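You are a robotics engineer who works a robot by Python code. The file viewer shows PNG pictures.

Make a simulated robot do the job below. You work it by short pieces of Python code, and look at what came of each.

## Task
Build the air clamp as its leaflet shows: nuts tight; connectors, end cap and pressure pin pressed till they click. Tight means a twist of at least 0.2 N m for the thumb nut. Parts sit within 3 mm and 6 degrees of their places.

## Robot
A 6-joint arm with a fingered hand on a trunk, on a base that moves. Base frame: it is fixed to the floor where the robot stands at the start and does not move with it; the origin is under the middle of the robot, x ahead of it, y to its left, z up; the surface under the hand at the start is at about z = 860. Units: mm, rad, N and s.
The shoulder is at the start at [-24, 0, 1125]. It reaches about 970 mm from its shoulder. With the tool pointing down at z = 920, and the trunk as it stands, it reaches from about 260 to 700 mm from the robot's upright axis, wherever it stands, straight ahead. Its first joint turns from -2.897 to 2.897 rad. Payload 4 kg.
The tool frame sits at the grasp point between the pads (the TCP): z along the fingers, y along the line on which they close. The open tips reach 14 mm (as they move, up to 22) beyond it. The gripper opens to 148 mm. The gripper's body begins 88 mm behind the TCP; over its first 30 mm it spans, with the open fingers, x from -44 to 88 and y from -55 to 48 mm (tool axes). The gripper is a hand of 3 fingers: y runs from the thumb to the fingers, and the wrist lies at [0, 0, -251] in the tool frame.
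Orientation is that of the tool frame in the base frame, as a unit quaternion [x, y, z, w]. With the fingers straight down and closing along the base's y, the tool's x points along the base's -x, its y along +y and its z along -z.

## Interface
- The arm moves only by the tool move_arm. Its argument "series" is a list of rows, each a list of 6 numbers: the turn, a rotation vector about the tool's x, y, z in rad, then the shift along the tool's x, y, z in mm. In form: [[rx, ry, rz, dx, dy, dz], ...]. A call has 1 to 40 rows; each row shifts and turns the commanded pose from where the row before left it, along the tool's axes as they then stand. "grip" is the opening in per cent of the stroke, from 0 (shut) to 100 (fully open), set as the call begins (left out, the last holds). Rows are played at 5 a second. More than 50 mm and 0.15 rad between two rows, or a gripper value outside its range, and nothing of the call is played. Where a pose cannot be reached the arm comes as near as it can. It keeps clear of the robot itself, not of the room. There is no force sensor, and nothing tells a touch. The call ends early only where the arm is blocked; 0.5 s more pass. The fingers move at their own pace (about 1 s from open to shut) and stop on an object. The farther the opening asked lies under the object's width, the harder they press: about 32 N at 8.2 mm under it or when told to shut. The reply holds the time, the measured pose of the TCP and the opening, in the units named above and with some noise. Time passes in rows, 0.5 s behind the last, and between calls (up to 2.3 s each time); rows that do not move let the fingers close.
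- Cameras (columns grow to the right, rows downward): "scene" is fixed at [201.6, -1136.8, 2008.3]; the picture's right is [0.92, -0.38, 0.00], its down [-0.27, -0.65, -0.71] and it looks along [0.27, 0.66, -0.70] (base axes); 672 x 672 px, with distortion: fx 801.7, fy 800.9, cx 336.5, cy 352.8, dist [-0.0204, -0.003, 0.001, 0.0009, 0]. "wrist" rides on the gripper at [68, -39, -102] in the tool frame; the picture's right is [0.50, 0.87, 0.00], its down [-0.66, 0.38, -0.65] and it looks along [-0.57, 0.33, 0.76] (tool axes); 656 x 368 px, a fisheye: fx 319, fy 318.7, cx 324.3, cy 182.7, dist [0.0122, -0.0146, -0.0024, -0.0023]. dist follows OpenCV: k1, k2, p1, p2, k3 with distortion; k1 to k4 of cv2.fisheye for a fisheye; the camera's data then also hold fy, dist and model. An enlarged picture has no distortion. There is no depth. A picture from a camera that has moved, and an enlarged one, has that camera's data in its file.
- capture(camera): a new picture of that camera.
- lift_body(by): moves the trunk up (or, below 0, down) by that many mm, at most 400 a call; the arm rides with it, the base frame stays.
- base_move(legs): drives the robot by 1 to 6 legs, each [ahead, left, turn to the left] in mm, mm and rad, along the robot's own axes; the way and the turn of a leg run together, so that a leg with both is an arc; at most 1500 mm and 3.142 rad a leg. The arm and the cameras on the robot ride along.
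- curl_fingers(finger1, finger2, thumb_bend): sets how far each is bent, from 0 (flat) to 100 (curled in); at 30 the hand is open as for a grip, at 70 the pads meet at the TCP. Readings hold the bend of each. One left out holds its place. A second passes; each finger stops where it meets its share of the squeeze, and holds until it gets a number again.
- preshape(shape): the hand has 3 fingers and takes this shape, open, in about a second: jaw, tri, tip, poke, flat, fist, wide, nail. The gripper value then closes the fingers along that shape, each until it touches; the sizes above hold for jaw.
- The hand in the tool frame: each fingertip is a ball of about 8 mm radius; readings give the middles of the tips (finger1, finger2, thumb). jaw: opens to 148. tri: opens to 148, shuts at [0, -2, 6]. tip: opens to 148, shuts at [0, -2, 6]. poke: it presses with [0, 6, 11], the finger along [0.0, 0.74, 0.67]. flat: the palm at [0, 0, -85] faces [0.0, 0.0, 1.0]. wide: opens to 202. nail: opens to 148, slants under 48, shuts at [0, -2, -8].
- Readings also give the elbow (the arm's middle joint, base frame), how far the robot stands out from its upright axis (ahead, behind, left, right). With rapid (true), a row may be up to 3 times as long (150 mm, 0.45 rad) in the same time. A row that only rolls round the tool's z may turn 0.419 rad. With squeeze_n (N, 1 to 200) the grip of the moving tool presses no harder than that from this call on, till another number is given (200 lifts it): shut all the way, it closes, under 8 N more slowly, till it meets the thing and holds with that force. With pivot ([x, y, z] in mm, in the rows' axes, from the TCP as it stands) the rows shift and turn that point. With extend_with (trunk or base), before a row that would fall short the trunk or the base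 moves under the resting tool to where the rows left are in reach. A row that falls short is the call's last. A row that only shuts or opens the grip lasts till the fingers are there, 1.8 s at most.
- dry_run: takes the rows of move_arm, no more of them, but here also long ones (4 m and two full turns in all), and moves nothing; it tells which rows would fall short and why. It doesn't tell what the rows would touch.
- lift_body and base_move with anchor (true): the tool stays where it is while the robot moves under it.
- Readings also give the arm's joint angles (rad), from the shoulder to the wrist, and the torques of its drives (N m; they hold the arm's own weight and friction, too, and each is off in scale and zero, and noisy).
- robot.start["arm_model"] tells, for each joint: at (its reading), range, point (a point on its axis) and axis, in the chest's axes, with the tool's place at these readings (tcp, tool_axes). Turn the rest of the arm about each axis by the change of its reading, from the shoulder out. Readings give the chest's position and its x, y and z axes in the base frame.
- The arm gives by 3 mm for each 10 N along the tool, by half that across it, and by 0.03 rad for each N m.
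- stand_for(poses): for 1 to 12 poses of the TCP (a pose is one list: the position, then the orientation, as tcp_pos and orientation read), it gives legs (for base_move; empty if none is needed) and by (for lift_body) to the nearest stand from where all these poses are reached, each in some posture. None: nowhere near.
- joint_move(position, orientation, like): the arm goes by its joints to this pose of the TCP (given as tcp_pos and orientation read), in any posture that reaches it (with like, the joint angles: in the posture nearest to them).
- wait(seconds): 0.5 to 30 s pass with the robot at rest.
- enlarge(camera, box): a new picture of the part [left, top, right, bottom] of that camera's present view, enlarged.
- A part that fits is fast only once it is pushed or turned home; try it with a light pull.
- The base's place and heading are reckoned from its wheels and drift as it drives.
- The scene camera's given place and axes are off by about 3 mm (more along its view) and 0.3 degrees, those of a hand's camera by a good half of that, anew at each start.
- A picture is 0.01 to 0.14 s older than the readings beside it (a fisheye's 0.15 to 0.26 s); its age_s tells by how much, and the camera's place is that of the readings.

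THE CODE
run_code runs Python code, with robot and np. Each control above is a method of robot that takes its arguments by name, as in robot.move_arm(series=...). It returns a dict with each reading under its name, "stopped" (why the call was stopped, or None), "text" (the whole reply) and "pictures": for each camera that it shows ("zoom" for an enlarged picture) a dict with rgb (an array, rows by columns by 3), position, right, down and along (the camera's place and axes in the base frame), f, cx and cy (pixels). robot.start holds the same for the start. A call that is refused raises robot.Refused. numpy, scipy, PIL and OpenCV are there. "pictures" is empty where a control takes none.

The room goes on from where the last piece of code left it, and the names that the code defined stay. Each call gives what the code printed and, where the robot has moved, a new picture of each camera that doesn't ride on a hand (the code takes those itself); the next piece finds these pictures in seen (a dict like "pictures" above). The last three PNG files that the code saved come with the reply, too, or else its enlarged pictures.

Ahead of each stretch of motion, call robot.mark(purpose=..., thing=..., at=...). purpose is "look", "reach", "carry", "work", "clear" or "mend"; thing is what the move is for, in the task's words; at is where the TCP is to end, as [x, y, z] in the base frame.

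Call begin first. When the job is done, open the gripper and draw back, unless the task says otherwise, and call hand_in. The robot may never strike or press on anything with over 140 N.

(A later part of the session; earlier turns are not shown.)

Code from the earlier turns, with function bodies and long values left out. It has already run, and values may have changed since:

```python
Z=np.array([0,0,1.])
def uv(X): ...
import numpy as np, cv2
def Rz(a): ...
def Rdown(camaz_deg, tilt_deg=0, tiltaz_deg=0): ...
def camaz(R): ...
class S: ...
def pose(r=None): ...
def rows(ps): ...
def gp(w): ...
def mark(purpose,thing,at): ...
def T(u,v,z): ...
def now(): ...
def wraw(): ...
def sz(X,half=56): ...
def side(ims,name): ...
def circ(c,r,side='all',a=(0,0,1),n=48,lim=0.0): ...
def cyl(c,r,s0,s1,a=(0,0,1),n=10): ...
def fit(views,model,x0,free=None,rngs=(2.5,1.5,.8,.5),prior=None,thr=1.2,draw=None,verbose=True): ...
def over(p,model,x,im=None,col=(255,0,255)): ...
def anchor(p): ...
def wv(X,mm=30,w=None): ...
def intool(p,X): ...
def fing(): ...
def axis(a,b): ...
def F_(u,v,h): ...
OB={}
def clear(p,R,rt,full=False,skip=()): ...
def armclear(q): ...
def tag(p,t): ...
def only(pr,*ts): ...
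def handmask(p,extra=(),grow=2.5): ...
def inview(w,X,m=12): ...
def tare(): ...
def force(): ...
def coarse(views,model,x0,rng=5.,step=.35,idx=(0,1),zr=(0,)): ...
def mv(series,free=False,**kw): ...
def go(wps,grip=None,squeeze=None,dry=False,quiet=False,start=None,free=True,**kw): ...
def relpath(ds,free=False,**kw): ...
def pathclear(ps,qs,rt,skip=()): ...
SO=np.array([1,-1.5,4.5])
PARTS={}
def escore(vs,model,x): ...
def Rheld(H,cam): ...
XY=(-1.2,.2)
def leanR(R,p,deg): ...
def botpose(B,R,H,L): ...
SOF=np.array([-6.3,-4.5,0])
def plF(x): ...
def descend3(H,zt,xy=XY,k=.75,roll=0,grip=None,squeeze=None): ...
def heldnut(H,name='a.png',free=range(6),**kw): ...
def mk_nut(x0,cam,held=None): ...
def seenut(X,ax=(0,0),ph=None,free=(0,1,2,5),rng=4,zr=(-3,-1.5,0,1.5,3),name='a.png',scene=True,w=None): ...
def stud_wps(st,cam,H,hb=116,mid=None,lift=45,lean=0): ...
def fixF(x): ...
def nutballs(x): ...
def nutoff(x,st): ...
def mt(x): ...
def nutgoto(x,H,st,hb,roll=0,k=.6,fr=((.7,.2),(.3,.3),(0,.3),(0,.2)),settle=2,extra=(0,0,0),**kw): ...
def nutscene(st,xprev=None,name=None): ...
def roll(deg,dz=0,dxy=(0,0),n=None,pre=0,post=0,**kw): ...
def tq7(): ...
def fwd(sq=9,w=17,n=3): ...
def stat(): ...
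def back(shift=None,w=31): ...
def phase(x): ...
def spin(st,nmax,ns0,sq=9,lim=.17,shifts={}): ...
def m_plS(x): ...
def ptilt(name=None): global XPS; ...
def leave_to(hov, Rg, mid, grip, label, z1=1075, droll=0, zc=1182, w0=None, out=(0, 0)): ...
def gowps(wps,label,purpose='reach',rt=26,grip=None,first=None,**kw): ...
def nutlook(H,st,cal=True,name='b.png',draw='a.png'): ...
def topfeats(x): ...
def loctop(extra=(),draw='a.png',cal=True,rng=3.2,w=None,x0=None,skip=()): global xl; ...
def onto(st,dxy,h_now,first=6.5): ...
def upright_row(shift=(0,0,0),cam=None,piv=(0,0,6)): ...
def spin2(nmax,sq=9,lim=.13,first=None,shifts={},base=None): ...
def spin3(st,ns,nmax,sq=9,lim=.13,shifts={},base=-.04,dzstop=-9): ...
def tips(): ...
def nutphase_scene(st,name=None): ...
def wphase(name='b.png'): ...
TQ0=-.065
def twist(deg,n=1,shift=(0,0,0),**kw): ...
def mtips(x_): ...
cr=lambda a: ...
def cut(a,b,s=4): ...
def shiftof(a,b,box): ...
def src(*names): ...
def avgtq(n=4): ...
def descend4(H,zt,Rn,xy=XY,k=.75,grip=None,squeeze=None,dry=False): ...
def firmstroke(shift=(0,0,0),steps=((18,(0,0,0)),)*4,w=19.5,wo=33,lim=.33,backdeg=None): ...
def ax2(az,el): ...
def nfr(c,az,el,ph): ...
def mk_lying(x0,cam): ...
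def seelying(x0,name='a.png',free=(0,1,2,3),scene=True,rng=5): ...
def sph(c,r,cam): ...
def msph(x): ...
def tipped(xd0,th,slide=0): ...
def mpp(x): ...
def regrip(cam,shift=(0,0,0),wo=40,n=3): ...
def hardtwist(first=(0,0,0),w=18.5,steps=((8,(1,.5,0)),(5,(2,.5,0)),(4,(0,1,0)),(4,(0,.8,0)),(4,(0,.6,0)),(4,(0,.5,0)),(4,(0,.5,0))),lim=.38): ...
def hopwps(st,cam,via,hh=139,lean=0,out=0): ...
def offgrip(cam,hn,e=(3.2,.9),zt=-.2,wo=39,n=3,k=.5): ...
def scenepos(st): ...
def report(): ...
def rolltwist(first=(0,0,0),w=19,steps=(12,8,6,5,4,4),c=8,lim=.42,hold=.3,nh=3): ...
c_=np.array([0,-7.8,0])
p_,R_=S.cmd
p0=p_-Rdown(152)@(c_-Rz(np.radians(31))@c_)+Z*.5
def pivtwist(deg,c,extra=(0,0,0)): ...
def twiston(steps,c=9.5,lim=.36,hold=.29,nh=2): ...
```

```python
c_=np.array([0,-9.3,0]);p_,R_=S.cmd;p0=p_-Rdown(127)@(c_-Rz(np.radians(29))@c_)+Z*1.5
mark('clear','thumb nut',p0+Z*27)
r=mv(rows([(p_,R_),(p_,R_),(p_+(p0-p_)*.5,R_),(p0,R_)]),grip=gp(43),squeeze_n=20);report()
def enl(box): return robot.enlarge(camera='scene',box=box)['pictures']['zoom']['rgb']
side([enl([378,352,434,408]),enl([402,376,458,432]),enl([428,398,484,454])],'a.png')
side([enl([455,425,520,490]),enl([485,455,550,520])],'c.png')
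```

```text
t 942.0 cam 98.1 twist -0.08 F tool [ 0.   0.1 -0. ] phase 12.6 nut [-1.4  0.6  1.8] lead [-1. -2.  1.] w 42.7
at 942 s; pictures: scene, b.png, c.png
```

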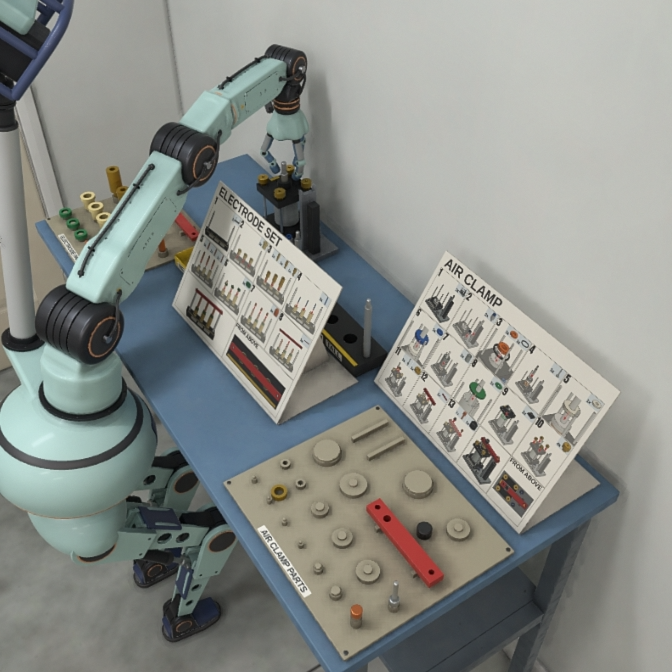

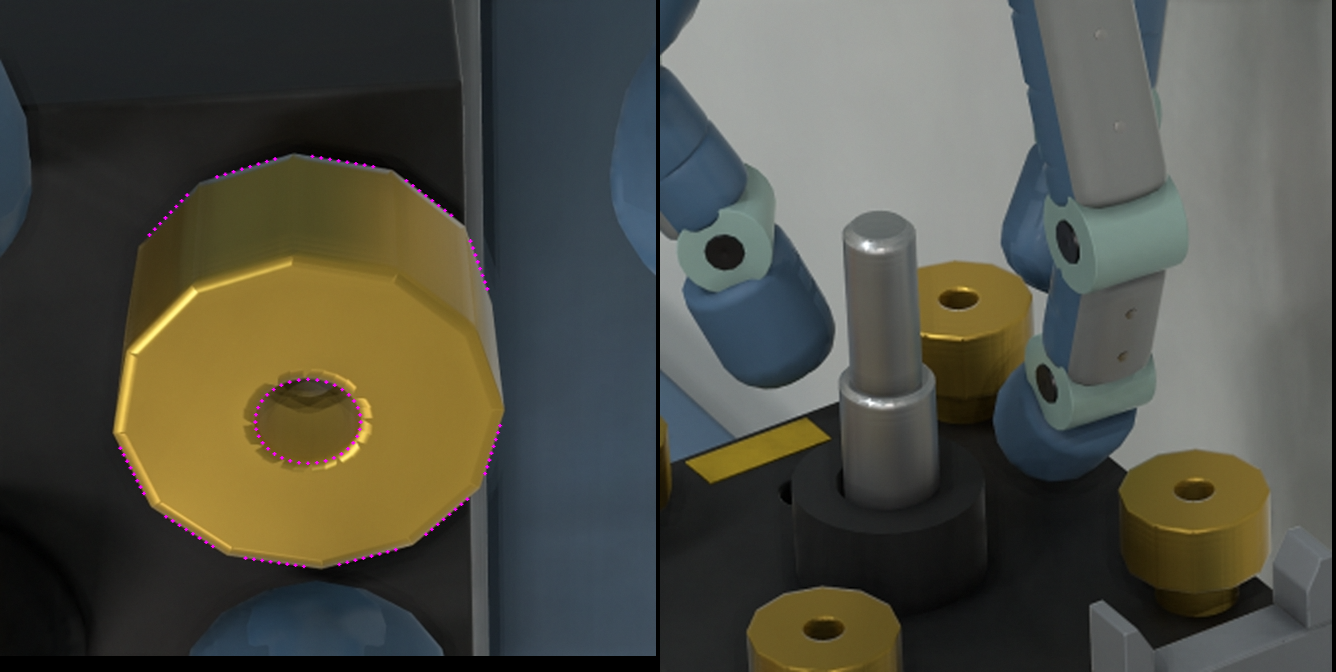

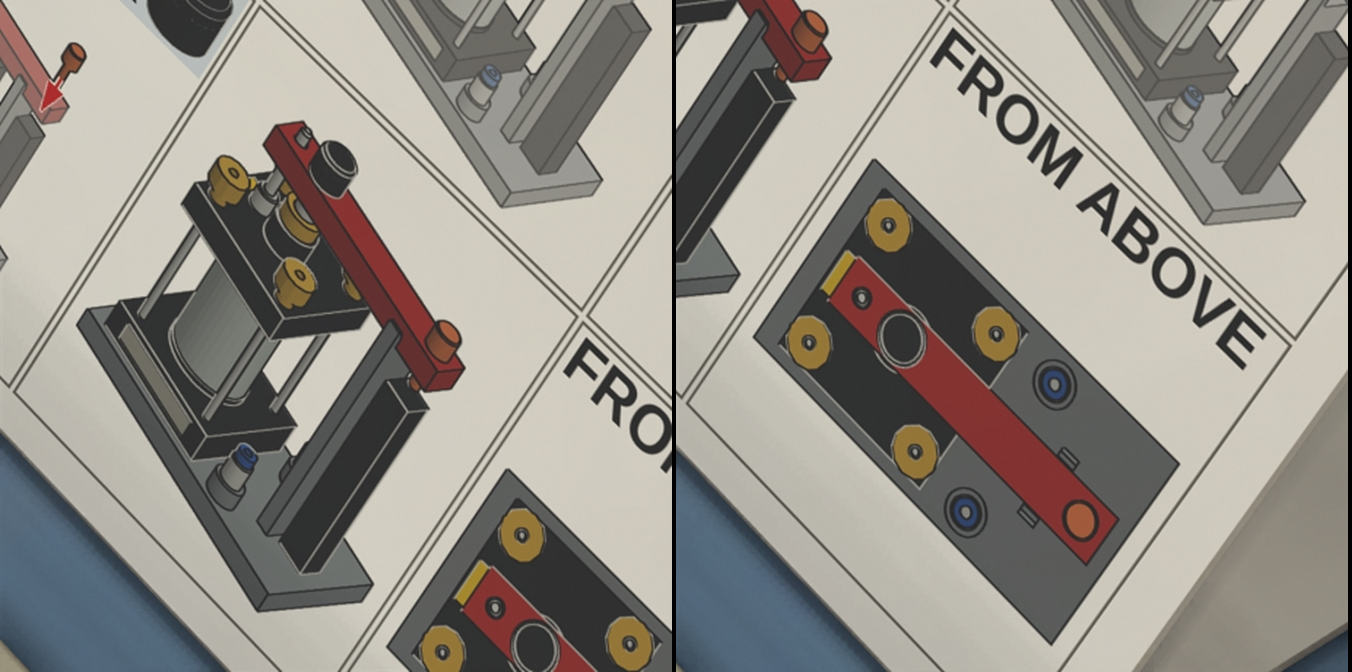

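View /workdir/runs/start0/a.png

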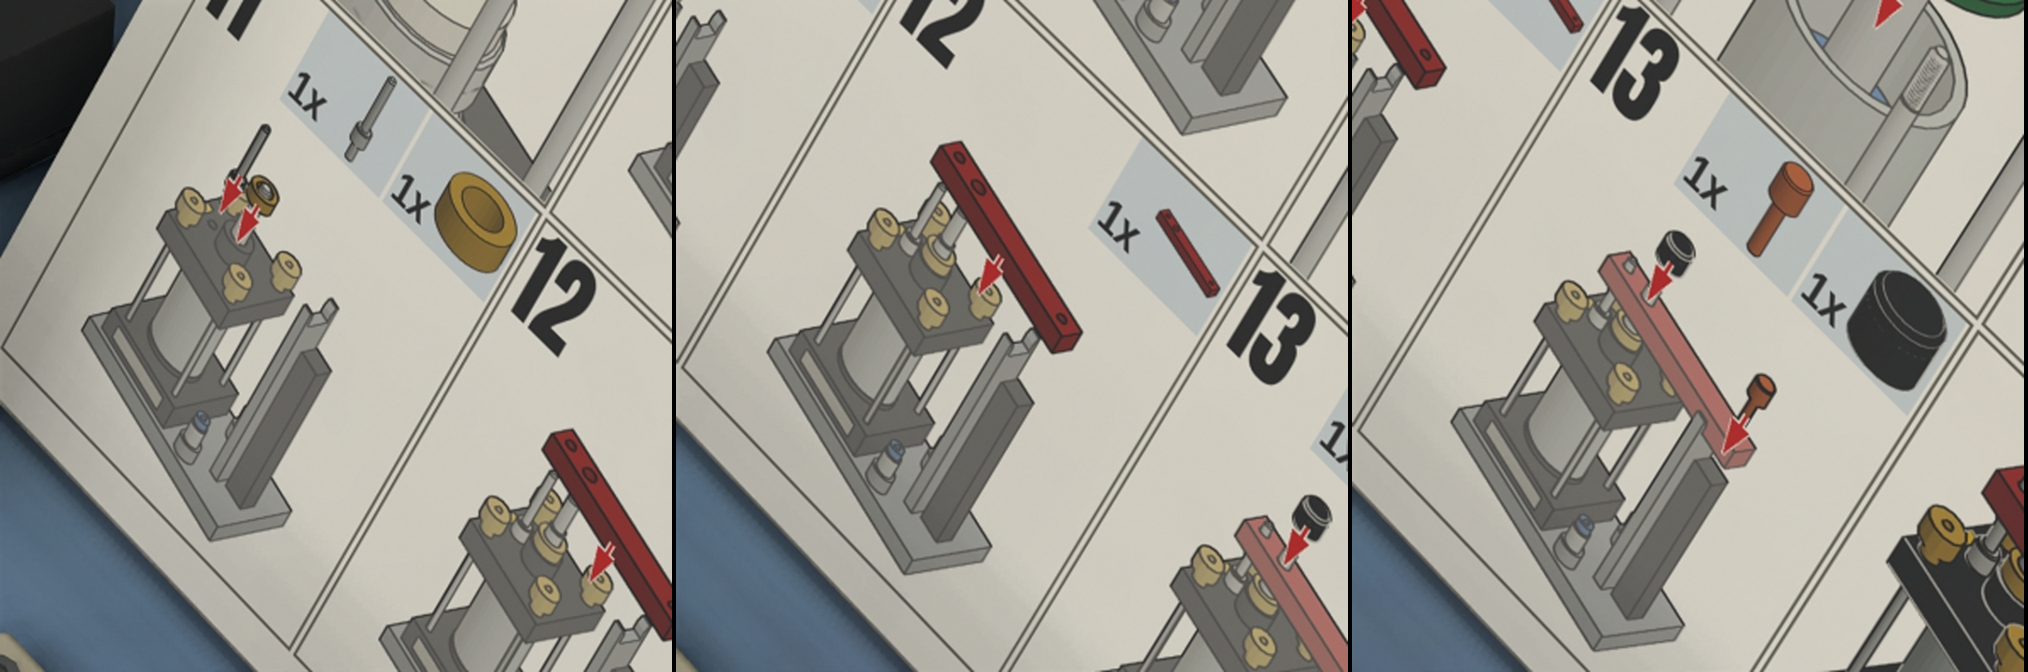

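```python
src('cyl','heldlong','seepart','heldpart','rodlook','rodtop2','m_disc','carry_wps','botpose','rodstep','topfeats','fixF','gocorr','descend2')
print(PARTS)
GP=np.array([515,-615,939.])
side([sz(GP-SO-Z*36,26),sz(np.array([422,-349,872])-SO,14)],'a.png')
```

```text
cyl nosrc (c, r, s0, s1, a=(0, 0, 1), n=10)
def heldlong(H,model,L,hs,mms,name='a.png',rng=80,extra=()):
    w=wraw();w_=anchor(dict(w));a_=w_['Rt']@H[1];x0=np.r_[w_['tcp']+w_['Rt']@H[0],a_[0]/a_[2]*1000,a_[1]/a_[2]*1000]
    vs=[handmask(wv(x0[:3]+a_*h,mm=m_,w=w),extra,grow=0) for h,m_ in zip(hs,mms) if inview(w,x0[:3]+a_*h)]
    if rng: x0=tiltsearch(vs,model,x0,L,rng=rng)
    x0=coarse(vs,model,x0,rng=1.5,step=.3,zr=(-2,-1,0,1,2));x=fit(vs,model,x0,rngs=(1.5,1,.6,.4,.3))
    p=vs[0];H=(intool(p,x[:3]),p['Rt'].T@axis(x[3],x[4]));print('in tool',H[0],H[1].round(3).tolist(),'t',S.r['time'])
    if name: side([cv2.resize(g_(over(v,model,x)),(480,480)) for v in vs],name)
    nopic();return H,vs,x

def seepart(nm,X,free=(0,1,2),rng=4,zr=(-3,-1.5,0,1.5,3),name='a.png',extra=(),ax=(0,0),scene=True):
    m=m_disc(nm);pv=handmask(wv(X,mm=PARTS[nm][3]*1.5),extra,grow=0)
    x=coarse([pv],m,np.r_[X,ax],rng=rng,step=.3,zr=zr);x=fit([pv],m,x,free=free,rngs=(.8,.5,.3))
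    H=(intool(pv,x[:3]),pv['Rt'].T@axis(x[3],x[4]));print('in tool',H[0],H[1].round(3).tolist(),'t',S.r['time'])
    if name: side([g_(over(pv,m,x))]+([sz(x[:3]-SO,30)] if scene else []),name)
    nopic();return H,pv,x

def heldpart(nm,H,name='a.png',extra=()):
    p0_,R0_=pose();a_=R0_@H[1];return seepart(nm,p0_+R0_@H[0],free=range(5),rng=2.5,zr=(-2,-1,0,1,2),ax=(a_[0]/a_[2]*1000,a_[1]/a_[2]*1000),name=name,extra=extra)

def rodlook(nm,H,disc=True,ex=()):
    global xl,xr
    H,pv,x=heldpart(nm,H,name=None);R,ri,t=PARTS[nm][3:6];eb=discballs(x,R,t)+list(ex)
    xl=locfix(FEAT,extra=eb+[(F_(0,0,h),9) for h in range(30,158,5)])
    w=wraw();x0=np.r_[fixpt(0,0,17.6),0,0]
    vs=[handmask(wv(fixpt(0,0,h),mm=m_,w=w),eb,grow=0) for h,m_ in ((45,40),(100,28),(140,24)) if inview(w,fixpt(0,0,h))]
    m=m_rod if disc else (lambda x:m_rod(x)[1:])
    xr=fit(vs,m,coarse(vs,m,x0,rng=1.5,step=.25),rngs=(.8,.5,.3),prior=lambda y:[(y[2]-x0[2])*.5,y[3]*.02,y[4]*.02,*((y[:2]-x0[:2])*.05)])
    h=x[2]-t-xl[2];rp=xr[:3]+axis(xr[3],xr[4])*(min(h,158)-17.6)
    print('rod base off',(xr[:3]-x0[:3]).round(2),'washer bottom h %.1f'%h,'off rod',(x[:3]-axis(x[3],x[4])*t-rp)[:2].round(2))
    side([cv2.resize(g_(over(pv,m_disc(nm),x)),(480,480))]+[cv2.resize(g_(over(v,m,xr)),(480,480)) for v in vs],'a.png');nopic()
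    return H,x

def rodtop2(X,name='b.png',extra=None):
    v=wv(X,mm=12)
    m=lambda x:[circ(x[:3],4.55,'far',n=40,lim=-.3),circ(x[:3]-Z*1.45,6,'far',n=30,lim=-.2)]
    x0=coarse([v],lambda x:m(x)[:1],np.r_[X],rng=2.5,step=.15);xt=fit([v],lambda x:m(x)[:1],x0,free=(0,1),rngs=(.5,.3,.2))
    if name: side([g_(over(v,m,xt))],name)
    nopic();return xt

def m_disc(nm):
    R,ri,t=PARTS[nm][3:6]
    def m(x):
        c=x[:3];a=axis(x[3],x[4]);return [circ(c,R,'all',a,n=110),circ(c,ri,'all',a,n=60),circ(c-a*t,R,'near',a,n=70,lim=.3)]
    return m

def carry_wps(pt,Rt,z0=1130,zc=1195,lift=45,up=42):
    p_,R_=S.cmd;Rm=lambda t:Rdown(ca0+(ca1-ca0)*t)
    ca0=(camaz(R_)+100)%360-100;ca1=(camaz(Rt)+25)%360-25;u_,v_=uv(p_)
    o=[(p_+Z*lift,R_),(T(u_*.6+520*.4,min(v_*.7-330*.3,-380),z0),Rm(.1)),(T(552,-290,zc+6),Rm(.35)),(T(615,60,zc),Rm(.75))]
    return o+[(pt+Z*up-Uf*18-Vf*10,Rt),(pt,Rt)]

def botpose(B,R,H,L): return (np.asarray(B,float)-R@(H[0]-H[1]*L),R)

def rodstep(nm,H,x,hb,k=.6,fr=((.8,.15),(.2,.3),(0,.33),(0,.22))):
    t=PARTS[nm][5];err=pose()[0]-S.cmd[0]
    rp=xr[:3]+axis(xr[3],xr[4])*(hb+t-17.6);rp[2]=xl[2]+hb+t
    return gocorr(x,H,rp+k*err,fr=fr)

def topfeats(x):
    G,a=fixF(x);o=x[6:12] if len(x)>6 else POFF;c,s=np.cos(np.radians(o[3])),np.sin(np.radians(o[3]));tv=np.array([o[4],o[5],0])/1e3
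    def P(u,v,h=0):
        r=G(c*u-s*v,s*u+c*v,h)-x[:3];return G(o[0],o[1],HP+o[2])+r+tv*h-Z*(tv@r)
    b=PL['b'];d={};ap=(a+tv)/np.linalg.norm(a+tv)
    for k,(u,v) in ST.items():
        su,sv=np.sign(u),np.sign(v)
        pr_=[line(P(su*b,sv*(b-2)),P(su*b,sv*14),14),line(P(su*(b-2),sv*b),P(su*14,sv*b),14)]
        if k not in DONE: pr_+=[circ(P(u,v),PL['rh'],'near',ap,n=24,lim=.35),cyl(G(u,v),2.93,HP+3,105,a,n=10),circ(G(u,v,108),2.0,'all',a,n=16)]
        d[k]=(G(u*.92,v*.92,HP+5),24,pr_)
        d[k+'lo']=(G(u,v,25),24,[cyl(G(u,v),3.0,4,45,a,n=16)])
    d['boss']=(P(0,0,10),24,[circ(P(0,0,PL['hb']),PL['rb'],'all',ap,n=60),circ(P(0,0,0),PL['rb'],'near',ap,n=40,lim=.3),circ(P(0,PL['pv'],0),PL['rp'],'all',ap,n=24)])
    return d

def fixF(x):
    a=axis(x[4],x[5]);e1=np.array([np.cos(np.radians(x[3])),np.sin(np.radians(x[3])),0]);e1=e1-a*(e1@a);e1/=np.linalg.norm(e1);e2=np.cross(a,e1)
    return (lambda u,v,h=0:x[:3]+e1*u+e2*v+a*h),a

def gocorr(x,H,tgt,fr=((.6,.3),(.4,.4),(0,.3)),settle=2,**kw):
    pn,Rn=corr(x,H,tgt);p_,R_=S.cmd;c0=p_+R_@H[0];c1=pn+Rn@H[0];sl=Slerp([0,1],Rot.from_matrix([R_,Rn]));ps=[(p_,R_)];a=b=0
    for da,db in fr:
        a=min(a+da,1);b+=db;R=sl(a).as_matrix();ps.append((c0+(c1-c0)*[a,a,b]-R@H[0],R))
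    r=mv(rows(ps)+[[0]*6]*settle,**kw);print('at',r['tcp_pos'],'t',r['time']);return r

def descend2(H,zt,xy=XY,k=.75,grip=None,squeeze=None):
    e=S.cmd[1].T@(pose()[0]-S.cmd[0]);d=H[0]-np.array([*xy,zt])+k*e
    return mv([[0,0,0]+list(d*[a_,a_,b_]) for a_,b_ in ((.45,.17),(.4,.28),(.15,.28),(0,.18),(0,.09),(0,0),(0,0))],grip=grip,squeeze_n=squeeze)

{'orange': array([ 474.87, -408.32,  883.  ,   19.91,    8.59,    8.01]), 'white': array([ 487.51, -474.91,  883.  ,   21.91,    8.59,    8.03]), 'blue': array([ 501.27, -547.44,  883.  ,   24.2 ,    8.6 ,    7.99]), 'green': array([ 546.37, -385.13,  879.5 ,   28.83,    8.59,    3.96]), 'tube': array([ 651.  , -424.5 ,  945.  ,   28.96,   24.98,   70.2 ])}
at 942 s; pictures: a.png
```

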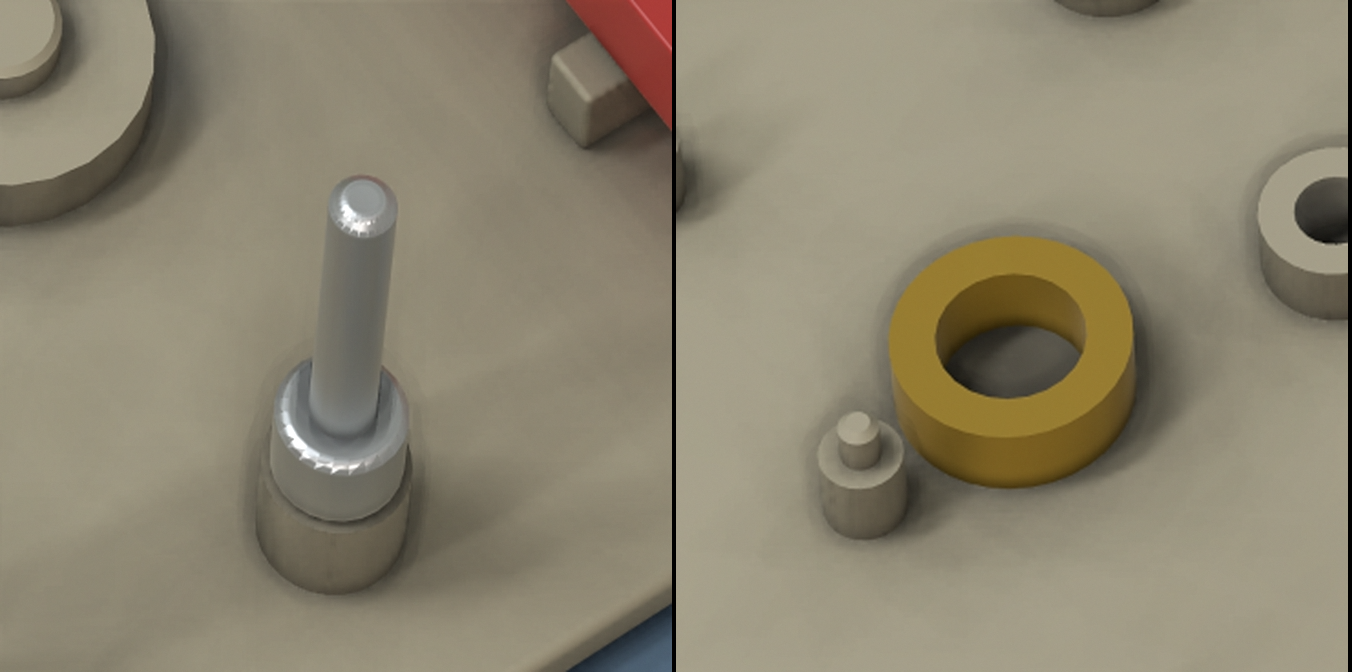

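```python
im=sz(GP-SO-Z*36,26);zb=866.2-SO[2]
def m_gp0(y):
    c=np.r_[y[:2],0];return [circ(c+Z*zb,y[2],'near',n=40,lim=.2),circ(c+Z*y[3],y[4],'near',n=40,lim=.3),cyl(c,y[4],y[3]+1.5,y[5]-2,n=10),circ(c+Z*(y[5]-1.2),y[4],'near',n=40,lim=.2),
      cyl(c,y[6],y[5]+18,y[7]-5,n=20),circ(c+Z*y[7],y[8],'all',n=24)]
y0=np.r_[GP[:2]-SO[:2],9.1,zb+14.3,8,zb+27,4,939-SO[2],2.1]
y1=coarse([im],lambda y:m_gp0(y)[:1]+m_gp0(y)[4:5],y0,rng=4,step=.3)
for i,dz in ((3,np.arange(-5,5,.3)),(7,np.arange(-8,8,.3))):
    sc=[escore([im],lambda y:[m_gp0(y)[1 if i==3 else 5]],y1+np.eye(9)[i]*d) for d in dz];y1[i]+=dz[int(np.argmax(sc))]
y=fit([im],m_gp0,y1,rngs=(1,.6,.4));print(y[:2]+SO[:2],y[[3,5,7]]+SO[2],y[[2,4,6,8]])
side([over(im,m_gp0,y)],'a.png')
```

```text
fit [512.98, -615.19, 9.02, 877.81, 7.98, 890.02, 3.92, 938.4, 2.37] sd [0.02, 0.03, 0.03, 0.07, 0.01, 0.07, 0.01, 0.07, 0.01] n 142 / 144 inl 133 med 0.020
[ 513.98 -616.69] [882.31 894.52 942.9 ] [9.02 7.98 3.92 2.37]
at 942 s; pictures: a.png
```

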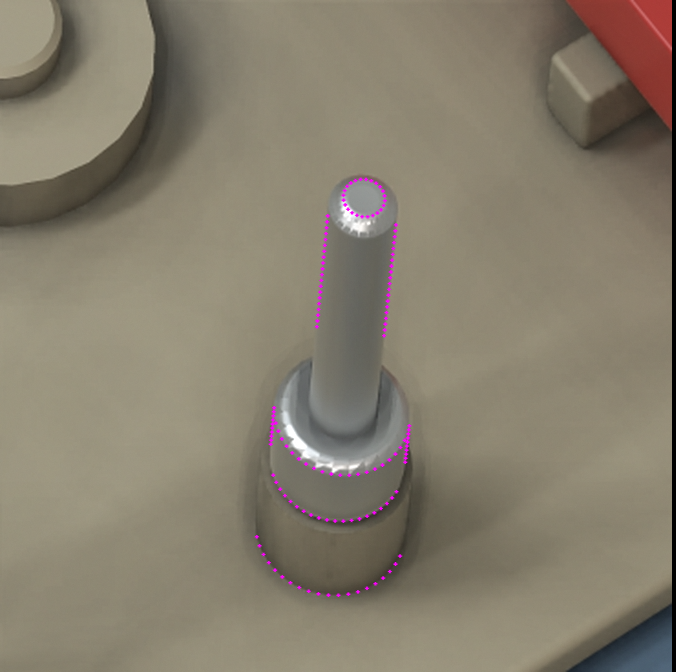

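```python
GP=np.array([513,-617,942.9]);GD=dict(L=60.5,c1=48.4,stub=14)
def m_gp(x,stub=False,top=True,s0=-4):
    c=x[:3];a=axis(x[3],x[4]);L=GD['L']
    o=[cyl(c,3.95,-44,s0,a,n=24),cyl(c,7.98,-L+1.5,-GD['c1']-2.2,a,n=10),circ(c-a*L,7.98,'near',a,n=40,lim=.3)]
    if top: o+=[circ(c,2.37,'all',a,n=24)]
    if stub: o+=[cyl(c,3.95,-L-GD['stub']+2.5,-L-5,a,n=8)]
    return o
Rg=leanR(Rdown(150),GP,12);hov=GP+Z*19-Rg@np.array([*XY,8])
p_,R_=S.cmd;pre=[(p_+Z*26,R_),(p_+Z*55,leanR(R_,p_,5)),(p_+Z*84,leanR(R_,p_,9))]
wps=pre+[(F_(-30,0,240),leanR(Rdown(106),p_,6)),(T(610,40,1186),Rdown(115)),(T(550,-330,1185),Rdown(135)),(T(430,-545,1085),leanR(Rdown(150),GP,10)),(hov+Z*40,leanR(Rdown(150),GP,14)),(hov,Rg)]
ps,qs=go(wps,dry=True,blend=20);pathclear(ps[2:],qs[2:],28);print(min(armclear(q) for q in qs),len(ps),uv(hov),hov)
```

```text
ik err 0.0 margins [1.52, 1.12, 0.5, 2.66, 0.35, 1.3] end [1.34, 0.94, 0.0, 0.66, 0.2, 1.3, -1.7] rows 30
every row is in reach
min clear (21.3, 'rod', 'f2') at row 0 of 28 | leaflet 46.3 at 15
41.4 31 [ 387.26 -699.56] [ 511.49 -614.6   969.48]
at 942 s; pictures: scene
```

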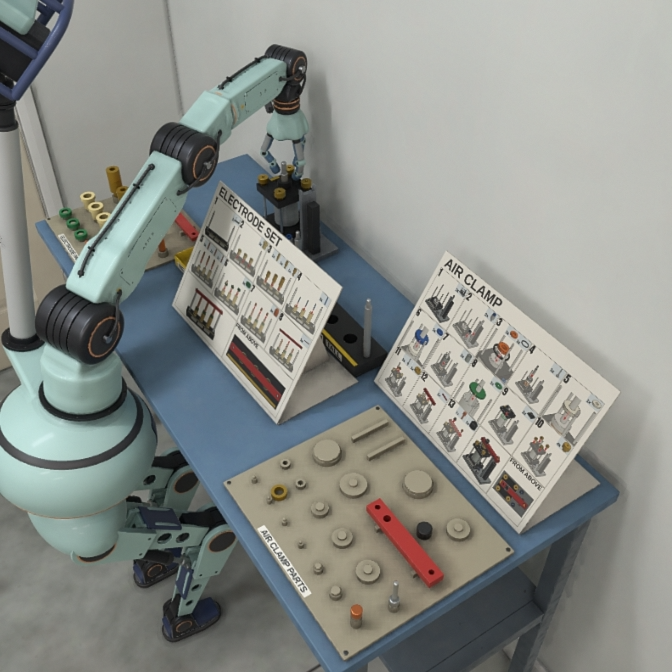

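```python
mark('reach','guide pin',hov);go(wps,blend=20);now()
def seegp(x0,free=(0,1,2),name='a.png',rng=4,zr=(-3,-1.5,0,1.5,3),**kw):
    w=wraw();a=axis(x0[3],x0[4]);m=lambda x:m_gp(x,**kw)
    vs=[handmask(wv(x0[:3]+a*h,mm=m_,w=w),grow=.5) for h,m_ in ((-14,20),(-56,22)) if inview(w,x0[:3]+a*h)]
    x1=coarse(vs,m,x0,rng=rng,step=.3,zr=zr);x=fit(vs,m,x1,free=free,rngs=(1.2,.8,.5,.3))
    p=vs[0];H=(intool(p,x[:3]),p['Rt'].T@axis(x[3],x[4]));print('in tool',H[0],H[1].round(3).tolist())
    if name: side([cv2.resize(over(v,m,x),(600,600)) for v in vs],name)
    return H,vs,x
H,vs,x=seegp(np.r_[GP,0,0]);print((pose()[0]-S.cmd[0]).round(1))
```

```text
at [ 511.5 -615.3  969.1] err [ 0.  -0.7 -0.4] rot err [-4.0, 3.0, -3.0] cmd err [-0.   0.  -0.2] w 42.7 t 948.5
fit [512.24, -618.25, 941.59, 0.0, 0.0] sd [0.05, 0.04, 0.09] n 145 / 224 inl 138 med 0.038
in tool [ 2.73 -0.36 27.76] [-0.209, -0.018, -0.978]
[-0.1 -0.5 -0. ]
at 949 s; pictures: scene, a.png
```

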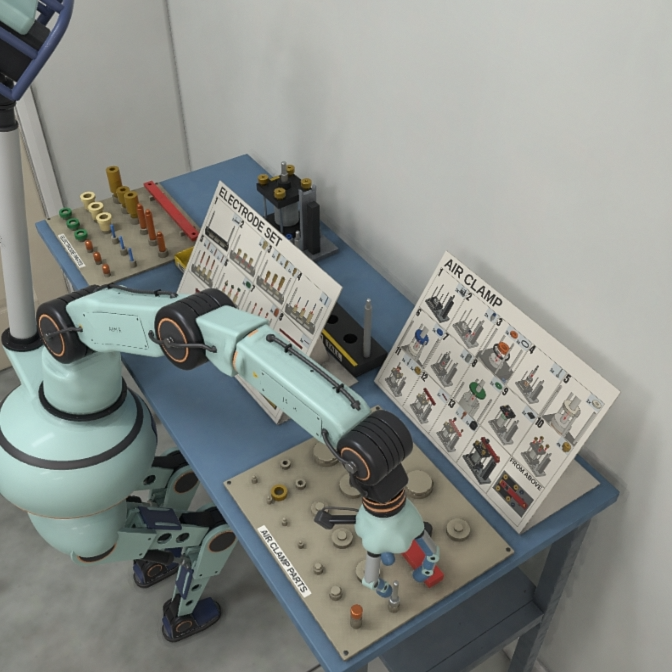

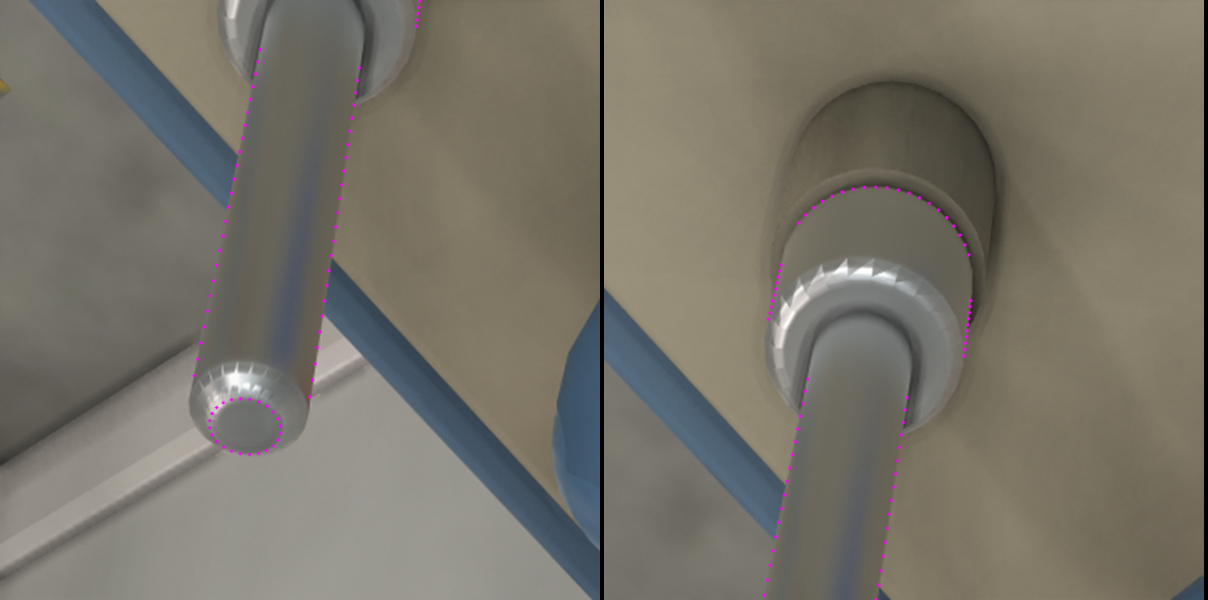

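```python
def mL(y):
    GD['L']=y[5];GD['c1']=y[5]-12.1;return m_gp(y[:5])[:3]+[circ(y[:3],y[6],'all',n=24),circ(y[:3]-Z*1.6,3.95,'far',n=24,lim=.2)]
y=fit(vs,mL,np.r_[x,60.3,2.3],free=(0,1,2,5,6),rngs=(.8,.5,.3));GD['L']=y[5];GD['c1']=y[5]-12.1
x=y[:5];Hs=(intool(vs[0],x[:3]-Z*17),H[1])
mark('reach','guide pin',x[:3]-Z*9)
r=descend3(Hs,8,xy=(-1.2,.6),grip=gp(22));print(r['stopped'])
H,vs,x=seegp(x);print((pose()[0]-S.cmd[0]).round(1),'stem at',H[0]-H[1]*17);fing()
```

```text
fit [511.92, -618.0, 941.89, 0.0, 0.0, 59.95, 2.47] sd [0.07, 0.06, 0.11, 0.09, 0.02] n 155 / 248 inl 153 med 0.027
None
fit [511.84, -617.47, 941.87, 0.0, 0.0] sd [0.12, 0.09, 0.22] n 97 / 224 inl 97 med 0.033
in tool [-5.64  0.06 -8.79] [-0.209, -0.017, -0.978]
[-0.4  1.1 -0.4] stem at [-2.09  0.36  7.83]
tips [[16.4, 9.1, 5.4], [-15.4, 9.3, 6.0], [-0.1, -18.8, 5.8]] centre [ 0.4 -0.3  5.7] r 18.5 w 22.2 [64.0, 64.0, 64.0]
at 951 s; pictures: scene, a.png
```

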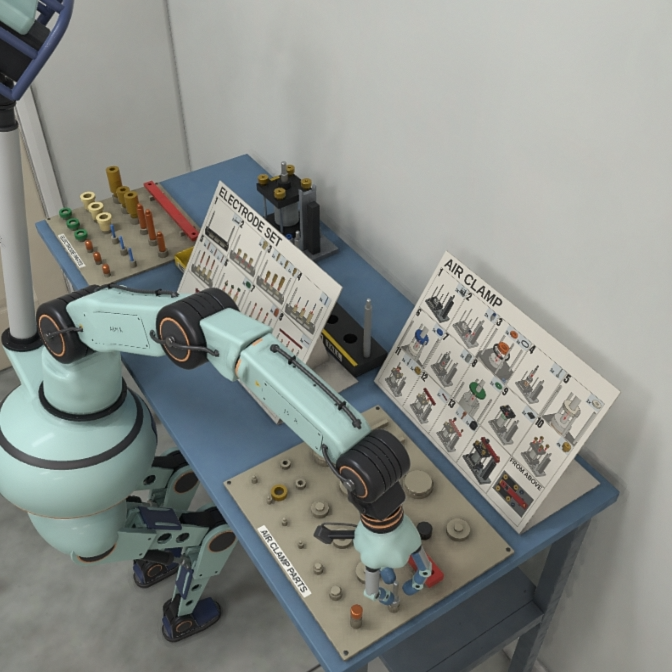

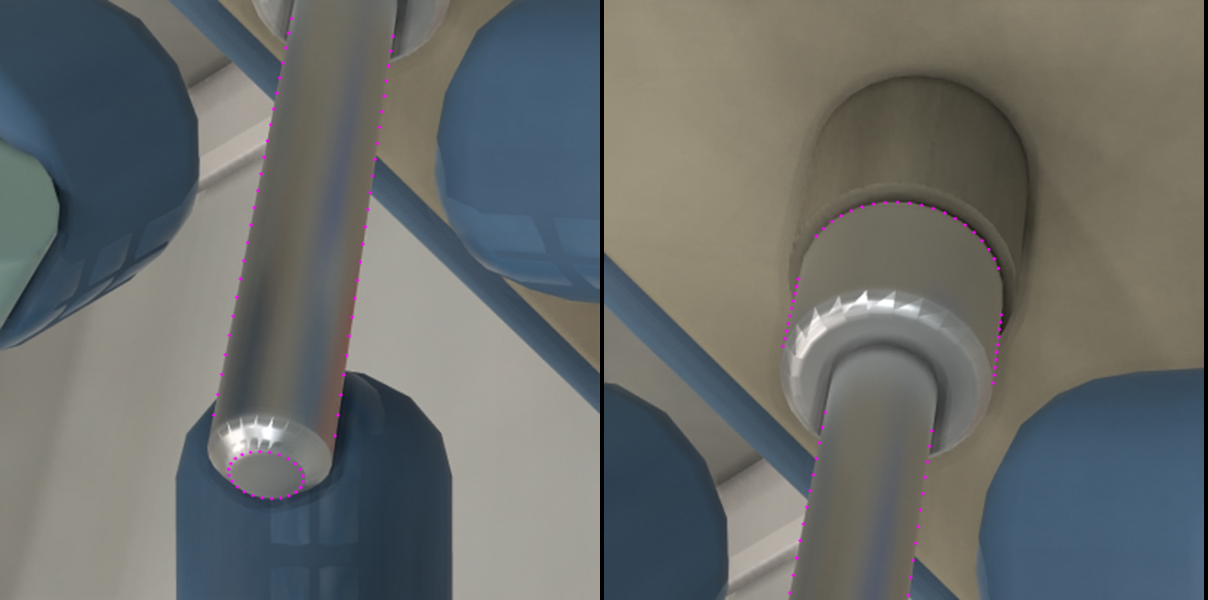

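```python
tare();r=mv([[0,0,0,-.7,0,0]]+[[0]*6]*2,grip=gp(1),squeeze_n=9);fing();force()
def heldgp(H,name='a.png',rng=60,**kw):
    w=wraw();w_=anchor(dict(w));a_=w_['Rt']@H[1];x0=np.r_[w_['tcp']+w_['Rt']@H[0],a_[0]/a_[2]*1000,a_[1]/a_[2]*1000];m=lambda x:m_gp(x,**kw)
    vs=[handmask(wv(x0[:3]+a_*h,mm=m_,w=w),grow=0) for h,m_ in ((-12,18),(-56,26)) if inview(w,x0[:3]+a_*h)]
    best=None;piv=x0[:3]-a_*17
    for dx in np.arange(-rng,rng+1,15):
        for dy in np.arange(-rng,rng+1,15):
            t=x0[3:5]+[dx,dy];y=np.r_[piv+axis(*t)*17,t];s=escore(vs,m,y)
            if best is None or s>best[0]: best=(s,y)
    x1=coarse(vs,m,best[1],rng=1.2,step=.3,zr=(-2,-1,0,1,2));x=fit(vs,m,x1,rngs=(1.5,1,.6,.4,.3))
    p=vs[0];H=(intool(p,x[:3]),p['Rt'].T@axis(x[3],x[4]));print('in tool',H[0],H[1].round(3).tolist(),'t',S.r['time'])
    if name: side([cv2.resize(over(v,m,x),(600,600)) for v in vs],name)
    return H,vs,x
H,vs,x=heldgp(H)
```

```text
tips [[8.3, 4.8, 5.3], [-8.8, 5.4, 5.8], [0.2, -8.3, 4.9]] centre [-0.4  1.1  5.3] r 9.4 w 4.7 [69.0, 69.0, 69.0]
force on hand [-0.5  0.5 -0.5] moment [-0.09 -0.1  -0.01]
fit [512.23, -613.93, 942.03, -6.94, 60.82] sd [0.46, 0.32, 0.15, 8.05, 5.65] n 45 / 224 inl 44 med 0.018
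in tool [-2.89  2.17 -9.68] [-0.153, 0.007, -0.988] t 952.3
at 952 s; pictures: scene, a.png
```

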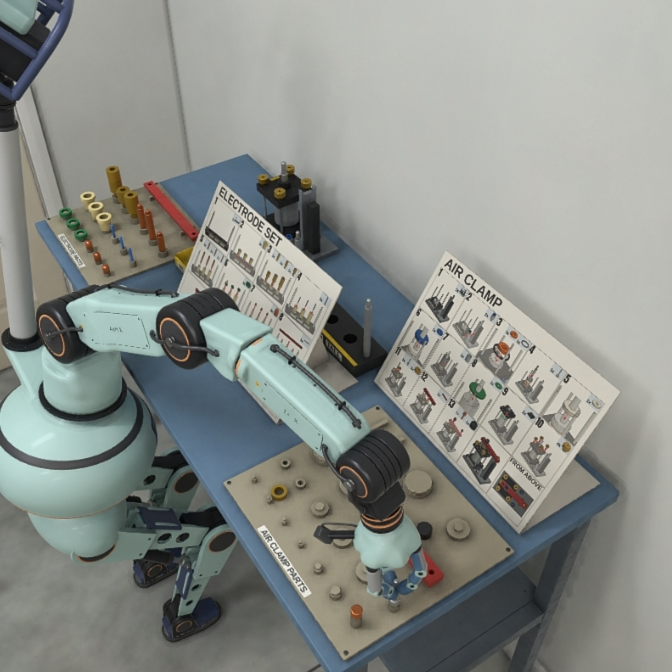

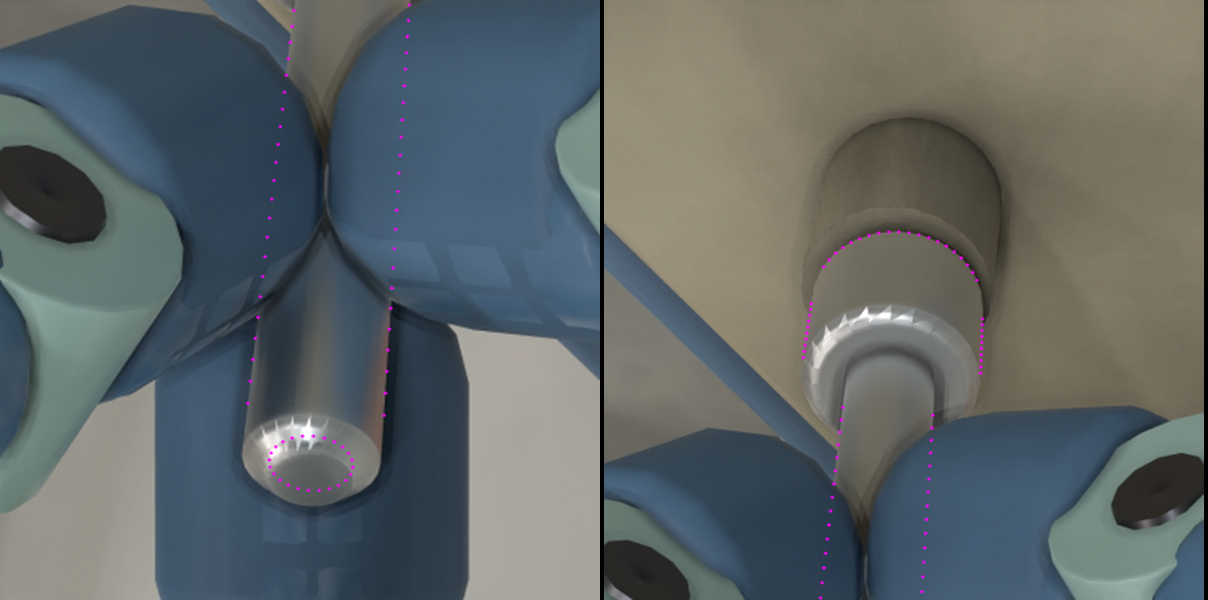

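```python
mark('carry','guide pin',S.cmd[0]+Z*26)
relpath([Z*3+[0,.2,0],Z*6+[0,.3,0],Z*7+[0,.3,0],Z*6,Z*4,Z*0,Z*0]);force()
def heldgp(H,name='a.png',rng=90,stub=True,extra=()):
    w=wraw();w_=anchor(dict(w));a_=w_['Rt']@H[1];x0=np.r_[w_['tcp']+w_['Rt']@H[0],a_[0]/a_[2]*1000,a_[1]/a_[2]*1000];L=GD['L']
    def m(x):
        c=x[:3];a=axis(x[3],x[4])
        return [only(q,'t') for q in (circ(c,2.45,'all',a,n=24),cyl(c,3.95,-8,-2.5,a,n=8))]+[only(q,'b') for q in [cyl(c,3.95,-44,-36,a,n=8),cyl(c,7.98,-L+1.5,-GD['c1']-2.2,a,n=10),circ(c-a*L,7.98,'near',a,n=40,lim=.3)]+([cyl(c,3.95,-L-GD['stub']+2.5,-L-GD['stub']+5,a,n=4)] if stub else [])]
    vs=[tag(wv(x0[:3]-a_*5,mm=12,w=w),'t'),tag(wv(x0[:3]-a_*56,mm=26,w=w),'b')]
    best=None;piv=x0[:3]-a_*17
    for dx in np.arange(-rng,rng+1,15):
        for dy in np.arange(-rng,rng+1,15):
            t=x0[3:5]+[dx,dy];y=np.r_[piv+axis(*t)*17,t];s=escore(vs,m,y)
            if best is None or s>best[0]: best=(s,y)
    x1=coarse(vs,m,best[1],rng=1.2,step=.3,zr=(-2,-1,0,1,2));x=fit(vs,m,x1,rngs=(1.2,.8,.6,.4,.3))
    p=vs[0];H=(intool(p,x[:3]),p['Rt'].T@axis(x[3],x[4]));print('in tool',H[0],H[1].round(3).tolist(),'t',S.r['time'])
    if name: side([cv2.resize(over(v,m,x),(600,600)) for v in vs],name)
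    return H,vs,x
H,vs,x=heldgp(H,rng=150);side([sz(x[:3]-SO-Z*55,22)],'b.png');fing()
```

```text
at [510.3, -612.9, 958.5] w 4.1 t 953.8
force on hand [-0.4  0.5 -0. ] moment [-0.11 -0.11 -0.01]
fit [513.47, -612.51, 968.52, -10.24, 84.19] sd [0.24, 0.16, 0.22, 2.15, 1.36] n 82 / 104 inl 80 med 0.033
in tool [-3.32  2.78 -9.58] [-0.133, 0.016, -0.991] t 953.8
tips [[8.3, 4.8, 5.3], [-8.8, 5.4, 5.8], [0.2, -8.3, 4.9]] centre [-0.4  1.1  5.3] r 9.4 w 4.1 [69.0, 69.0, 69.0]
at 954 s; pictures: scene, a.png, b.png
```

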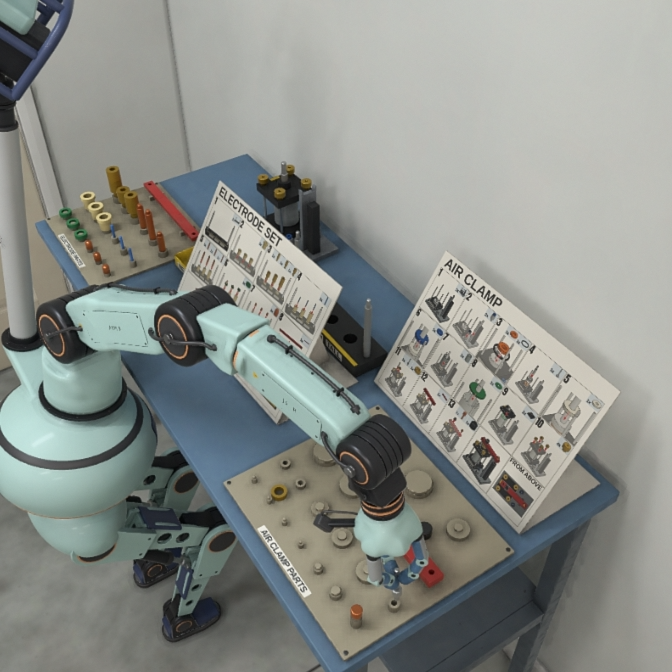

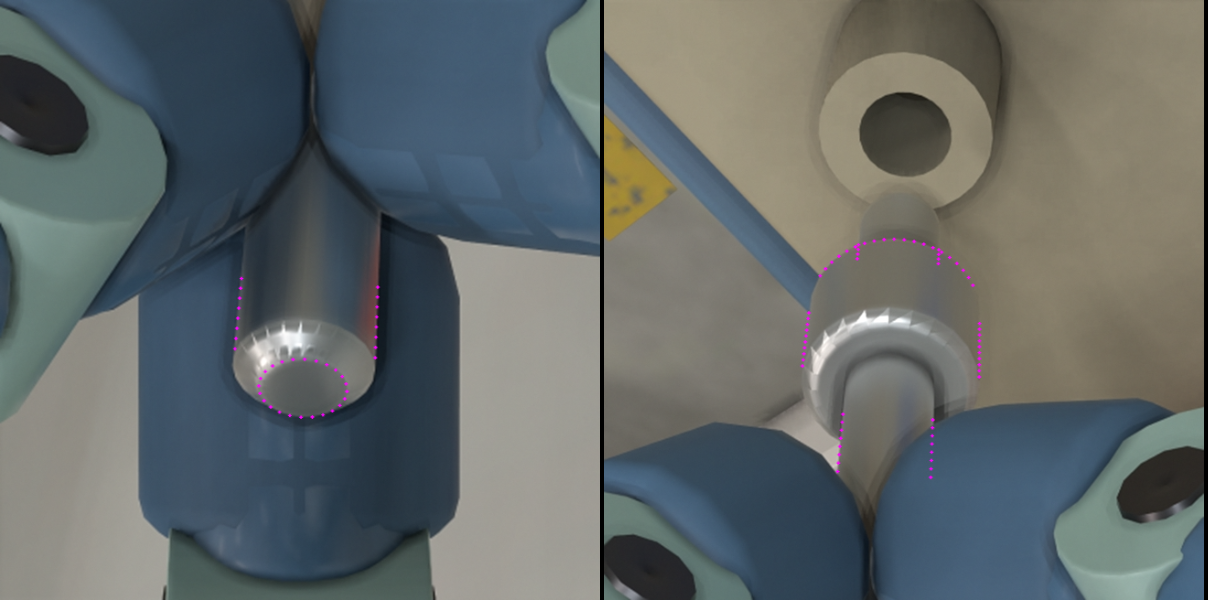

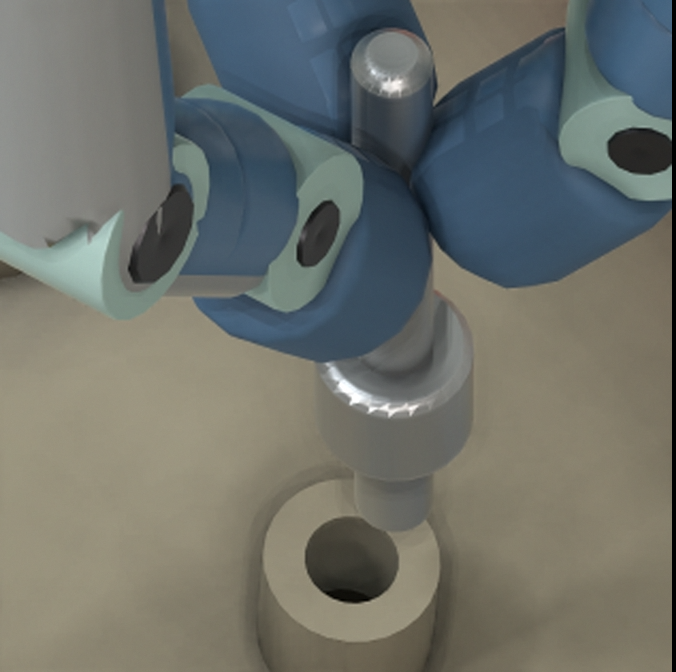

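```python
LT=74.5
for cam in (142,152,162,172,182):
    R=Rheld(H,cam);p=F_(0,26.7,153.5)-R@H[0];print(cam,round(clear(p,R,10),1),round(clear(p,R,16),1),end=' | ')
print()
Rt=Rheld(H,162);p_,R_=S.cmd
def tipclear(ps,H,L,r=8):
    o=[]
    G,a=fixF(np.r_[707,375,893.4,12.2,0,0]);e1=G(1,0)-G(0,0);e2=G(0,1)-G(0,0)
    for p,R in ps:
        m_=(99,'')
        for s in np.linspace(L*.4,L,6):
            q=p+R@(H[0]-H[1]*s);d=q-G(0,0);l=np.array([d@e1,d@e2,d[2]])
            for k,o_ in OB.items(): m_=min(m_,(round(float((np.linalg.norm(o_[:,:3]-l,axis=1)-o_[:,3]).min()-r),1),k))
        q=p+R@(H[0]-H[1]*L);o.append((np.round(uv(q)).astype(int).tolist(),int(q[2]),m_))
    return o
wps=[(p_+Z*22+[-6,12,0],R_),(T(470,-590,1050),leanR(Rdown(150),GP,9)),(T(565,-480,1100),Rdown(152)),(T(632,-385,1155),Rdown(154)),(T(660,-240,1165),Rdown(157)),(T(668,30,1165),Rdown(160)),
     botpose(F_(-62,20,178),Rt,H,LT),botpose(F_(-10,27,150),Rt,H,LT),botpose(F_(0,26.7,122),Rt,H,LT)]
ps,qs=go(wps,dry=True,step=44,acc=12,blend=22);pathclear(ps,qs,10);print(min(armclear(q) for q in qs),len(ps))
for o in tipclear(ps,H,LT): print(o)
```

```text
142 1.6 1.2 | 152 4.5 4.2 | 162 6.9 6.6 | 172 7.1 6.7 | 182 4.3 3.5 | 
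ik err 0.0 margins [1.52, 1.12, 0.66, 2.63, 0.24, 1.3] end [-0.54, 0.56, 0.0, 0.81, -0.23, 1.58, -0.03] rows 30
every row is in reach
min clear (21.8, 'rod', 'f2') at row 30 of 30 | leaflet 54.1 at 15
54.1 31
([389, -706], 894, (99, ''))
([388, -700], 904, (99, ''))
([392, -687], 920, (99, ''))
([412, -662], 937, (99, ''))
([438, -633], 958, (99, ''))
([463, -603], 978, (99, ''))
([489, -571], 994, (99, ''))
([516, -536], 1009, (99, ''))
([542, -502], 1023, (99, ''))
([567, -469], 1038, (99, ''))
([590, -436], 1057, (99, ''))
([613, -404], 1075, (99, ''))
([632, -369], 1090, (99, ''))
([641, -327], 1094, (99, ''))
([649, -284], 1097, (99, ''))
([657, -241], 1100, (99, ''))
([660, -198], 1100, (99, ''))
([661, -154], 1100, (99, ''))
([662, -111], 1100, (99, ''))
([663, -67], 1100, (93.0, 'elpost'))
([664, -23], 1100, (65.2, 'elpost'))
([666, 20], 1100, (55.5, 'elpost'))
([670, 63], 1097, (66.7, 'elpost'))
([677, 104], 1091, (85.8, 'post'))
([684, 146], 1085, (72.6, 'post'))
([691, 188], 1080, (71.0, 'n3'))
([698, 229], 1074, (59.3, 'rod'))
([717, 256], 1063, (40.5, 'rod'))
([748, 261], 1045, (16.8, 'rod'))
([760, 262], 1026, (11.8, 'rod'))
([764, 262], 1015, (8.6, 'boss'))
at 954 s; pictures: scene
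```

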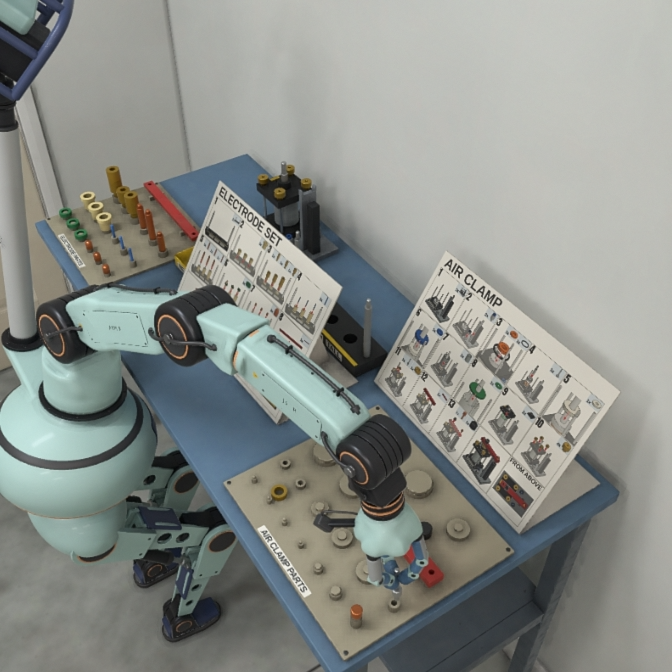

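```python
Rt=Rheld(H,167)
wps=wps[:6]+[botpose(F_(-62,22,178),Rt,H,LT),botpose(F_(-10,30,150),Rt,H,LT),botpose(F_(0,28.5,120),Rt,H,LT)]
gowps(wps,'guide pin','carry',rt=10,step=44,acc=12,blend=22)
H,vs,x=heldgp(H,rng=150);print((pose()[0]-S.cmd[0]).round(1))
side([sz(F_(0,26.7,125)-SO+SOF,26)],'b.png')
```

```text
ik err 0.0 margins [1.52, 1.12, 0.66, 2.63, 0.24, 1.3] end [-0.54, 0.55, 0.0, 0.84, -0.23, 1.56, -0.11] rows 30
every row is in reach
min clear (20.9, 'rod', 'th') at row 30 of 30 | leaflet 53.9 at 14
at [ 696.7  403.8 1077.3] err [-0.5  1.8 -0.7] rot err [1.0, 4.0, -1.0] cmd err [-0.1  0.2  0. ] w 4.9 t 960.3
fit [699.2, 405.3, 1088.13, -42.92, 48.25] sd [0.13, 0.04, 0.12, 1.14, 0.33] n 86 / 104 inl 83 med 0.023
in tool [ -2.19   3.13 -10.38] [-0.067, 0.023, -0.998] t 960.8
[-0.5  1.5 -0.5]
at 961 s; pictures: scene, a.png, b.png
```

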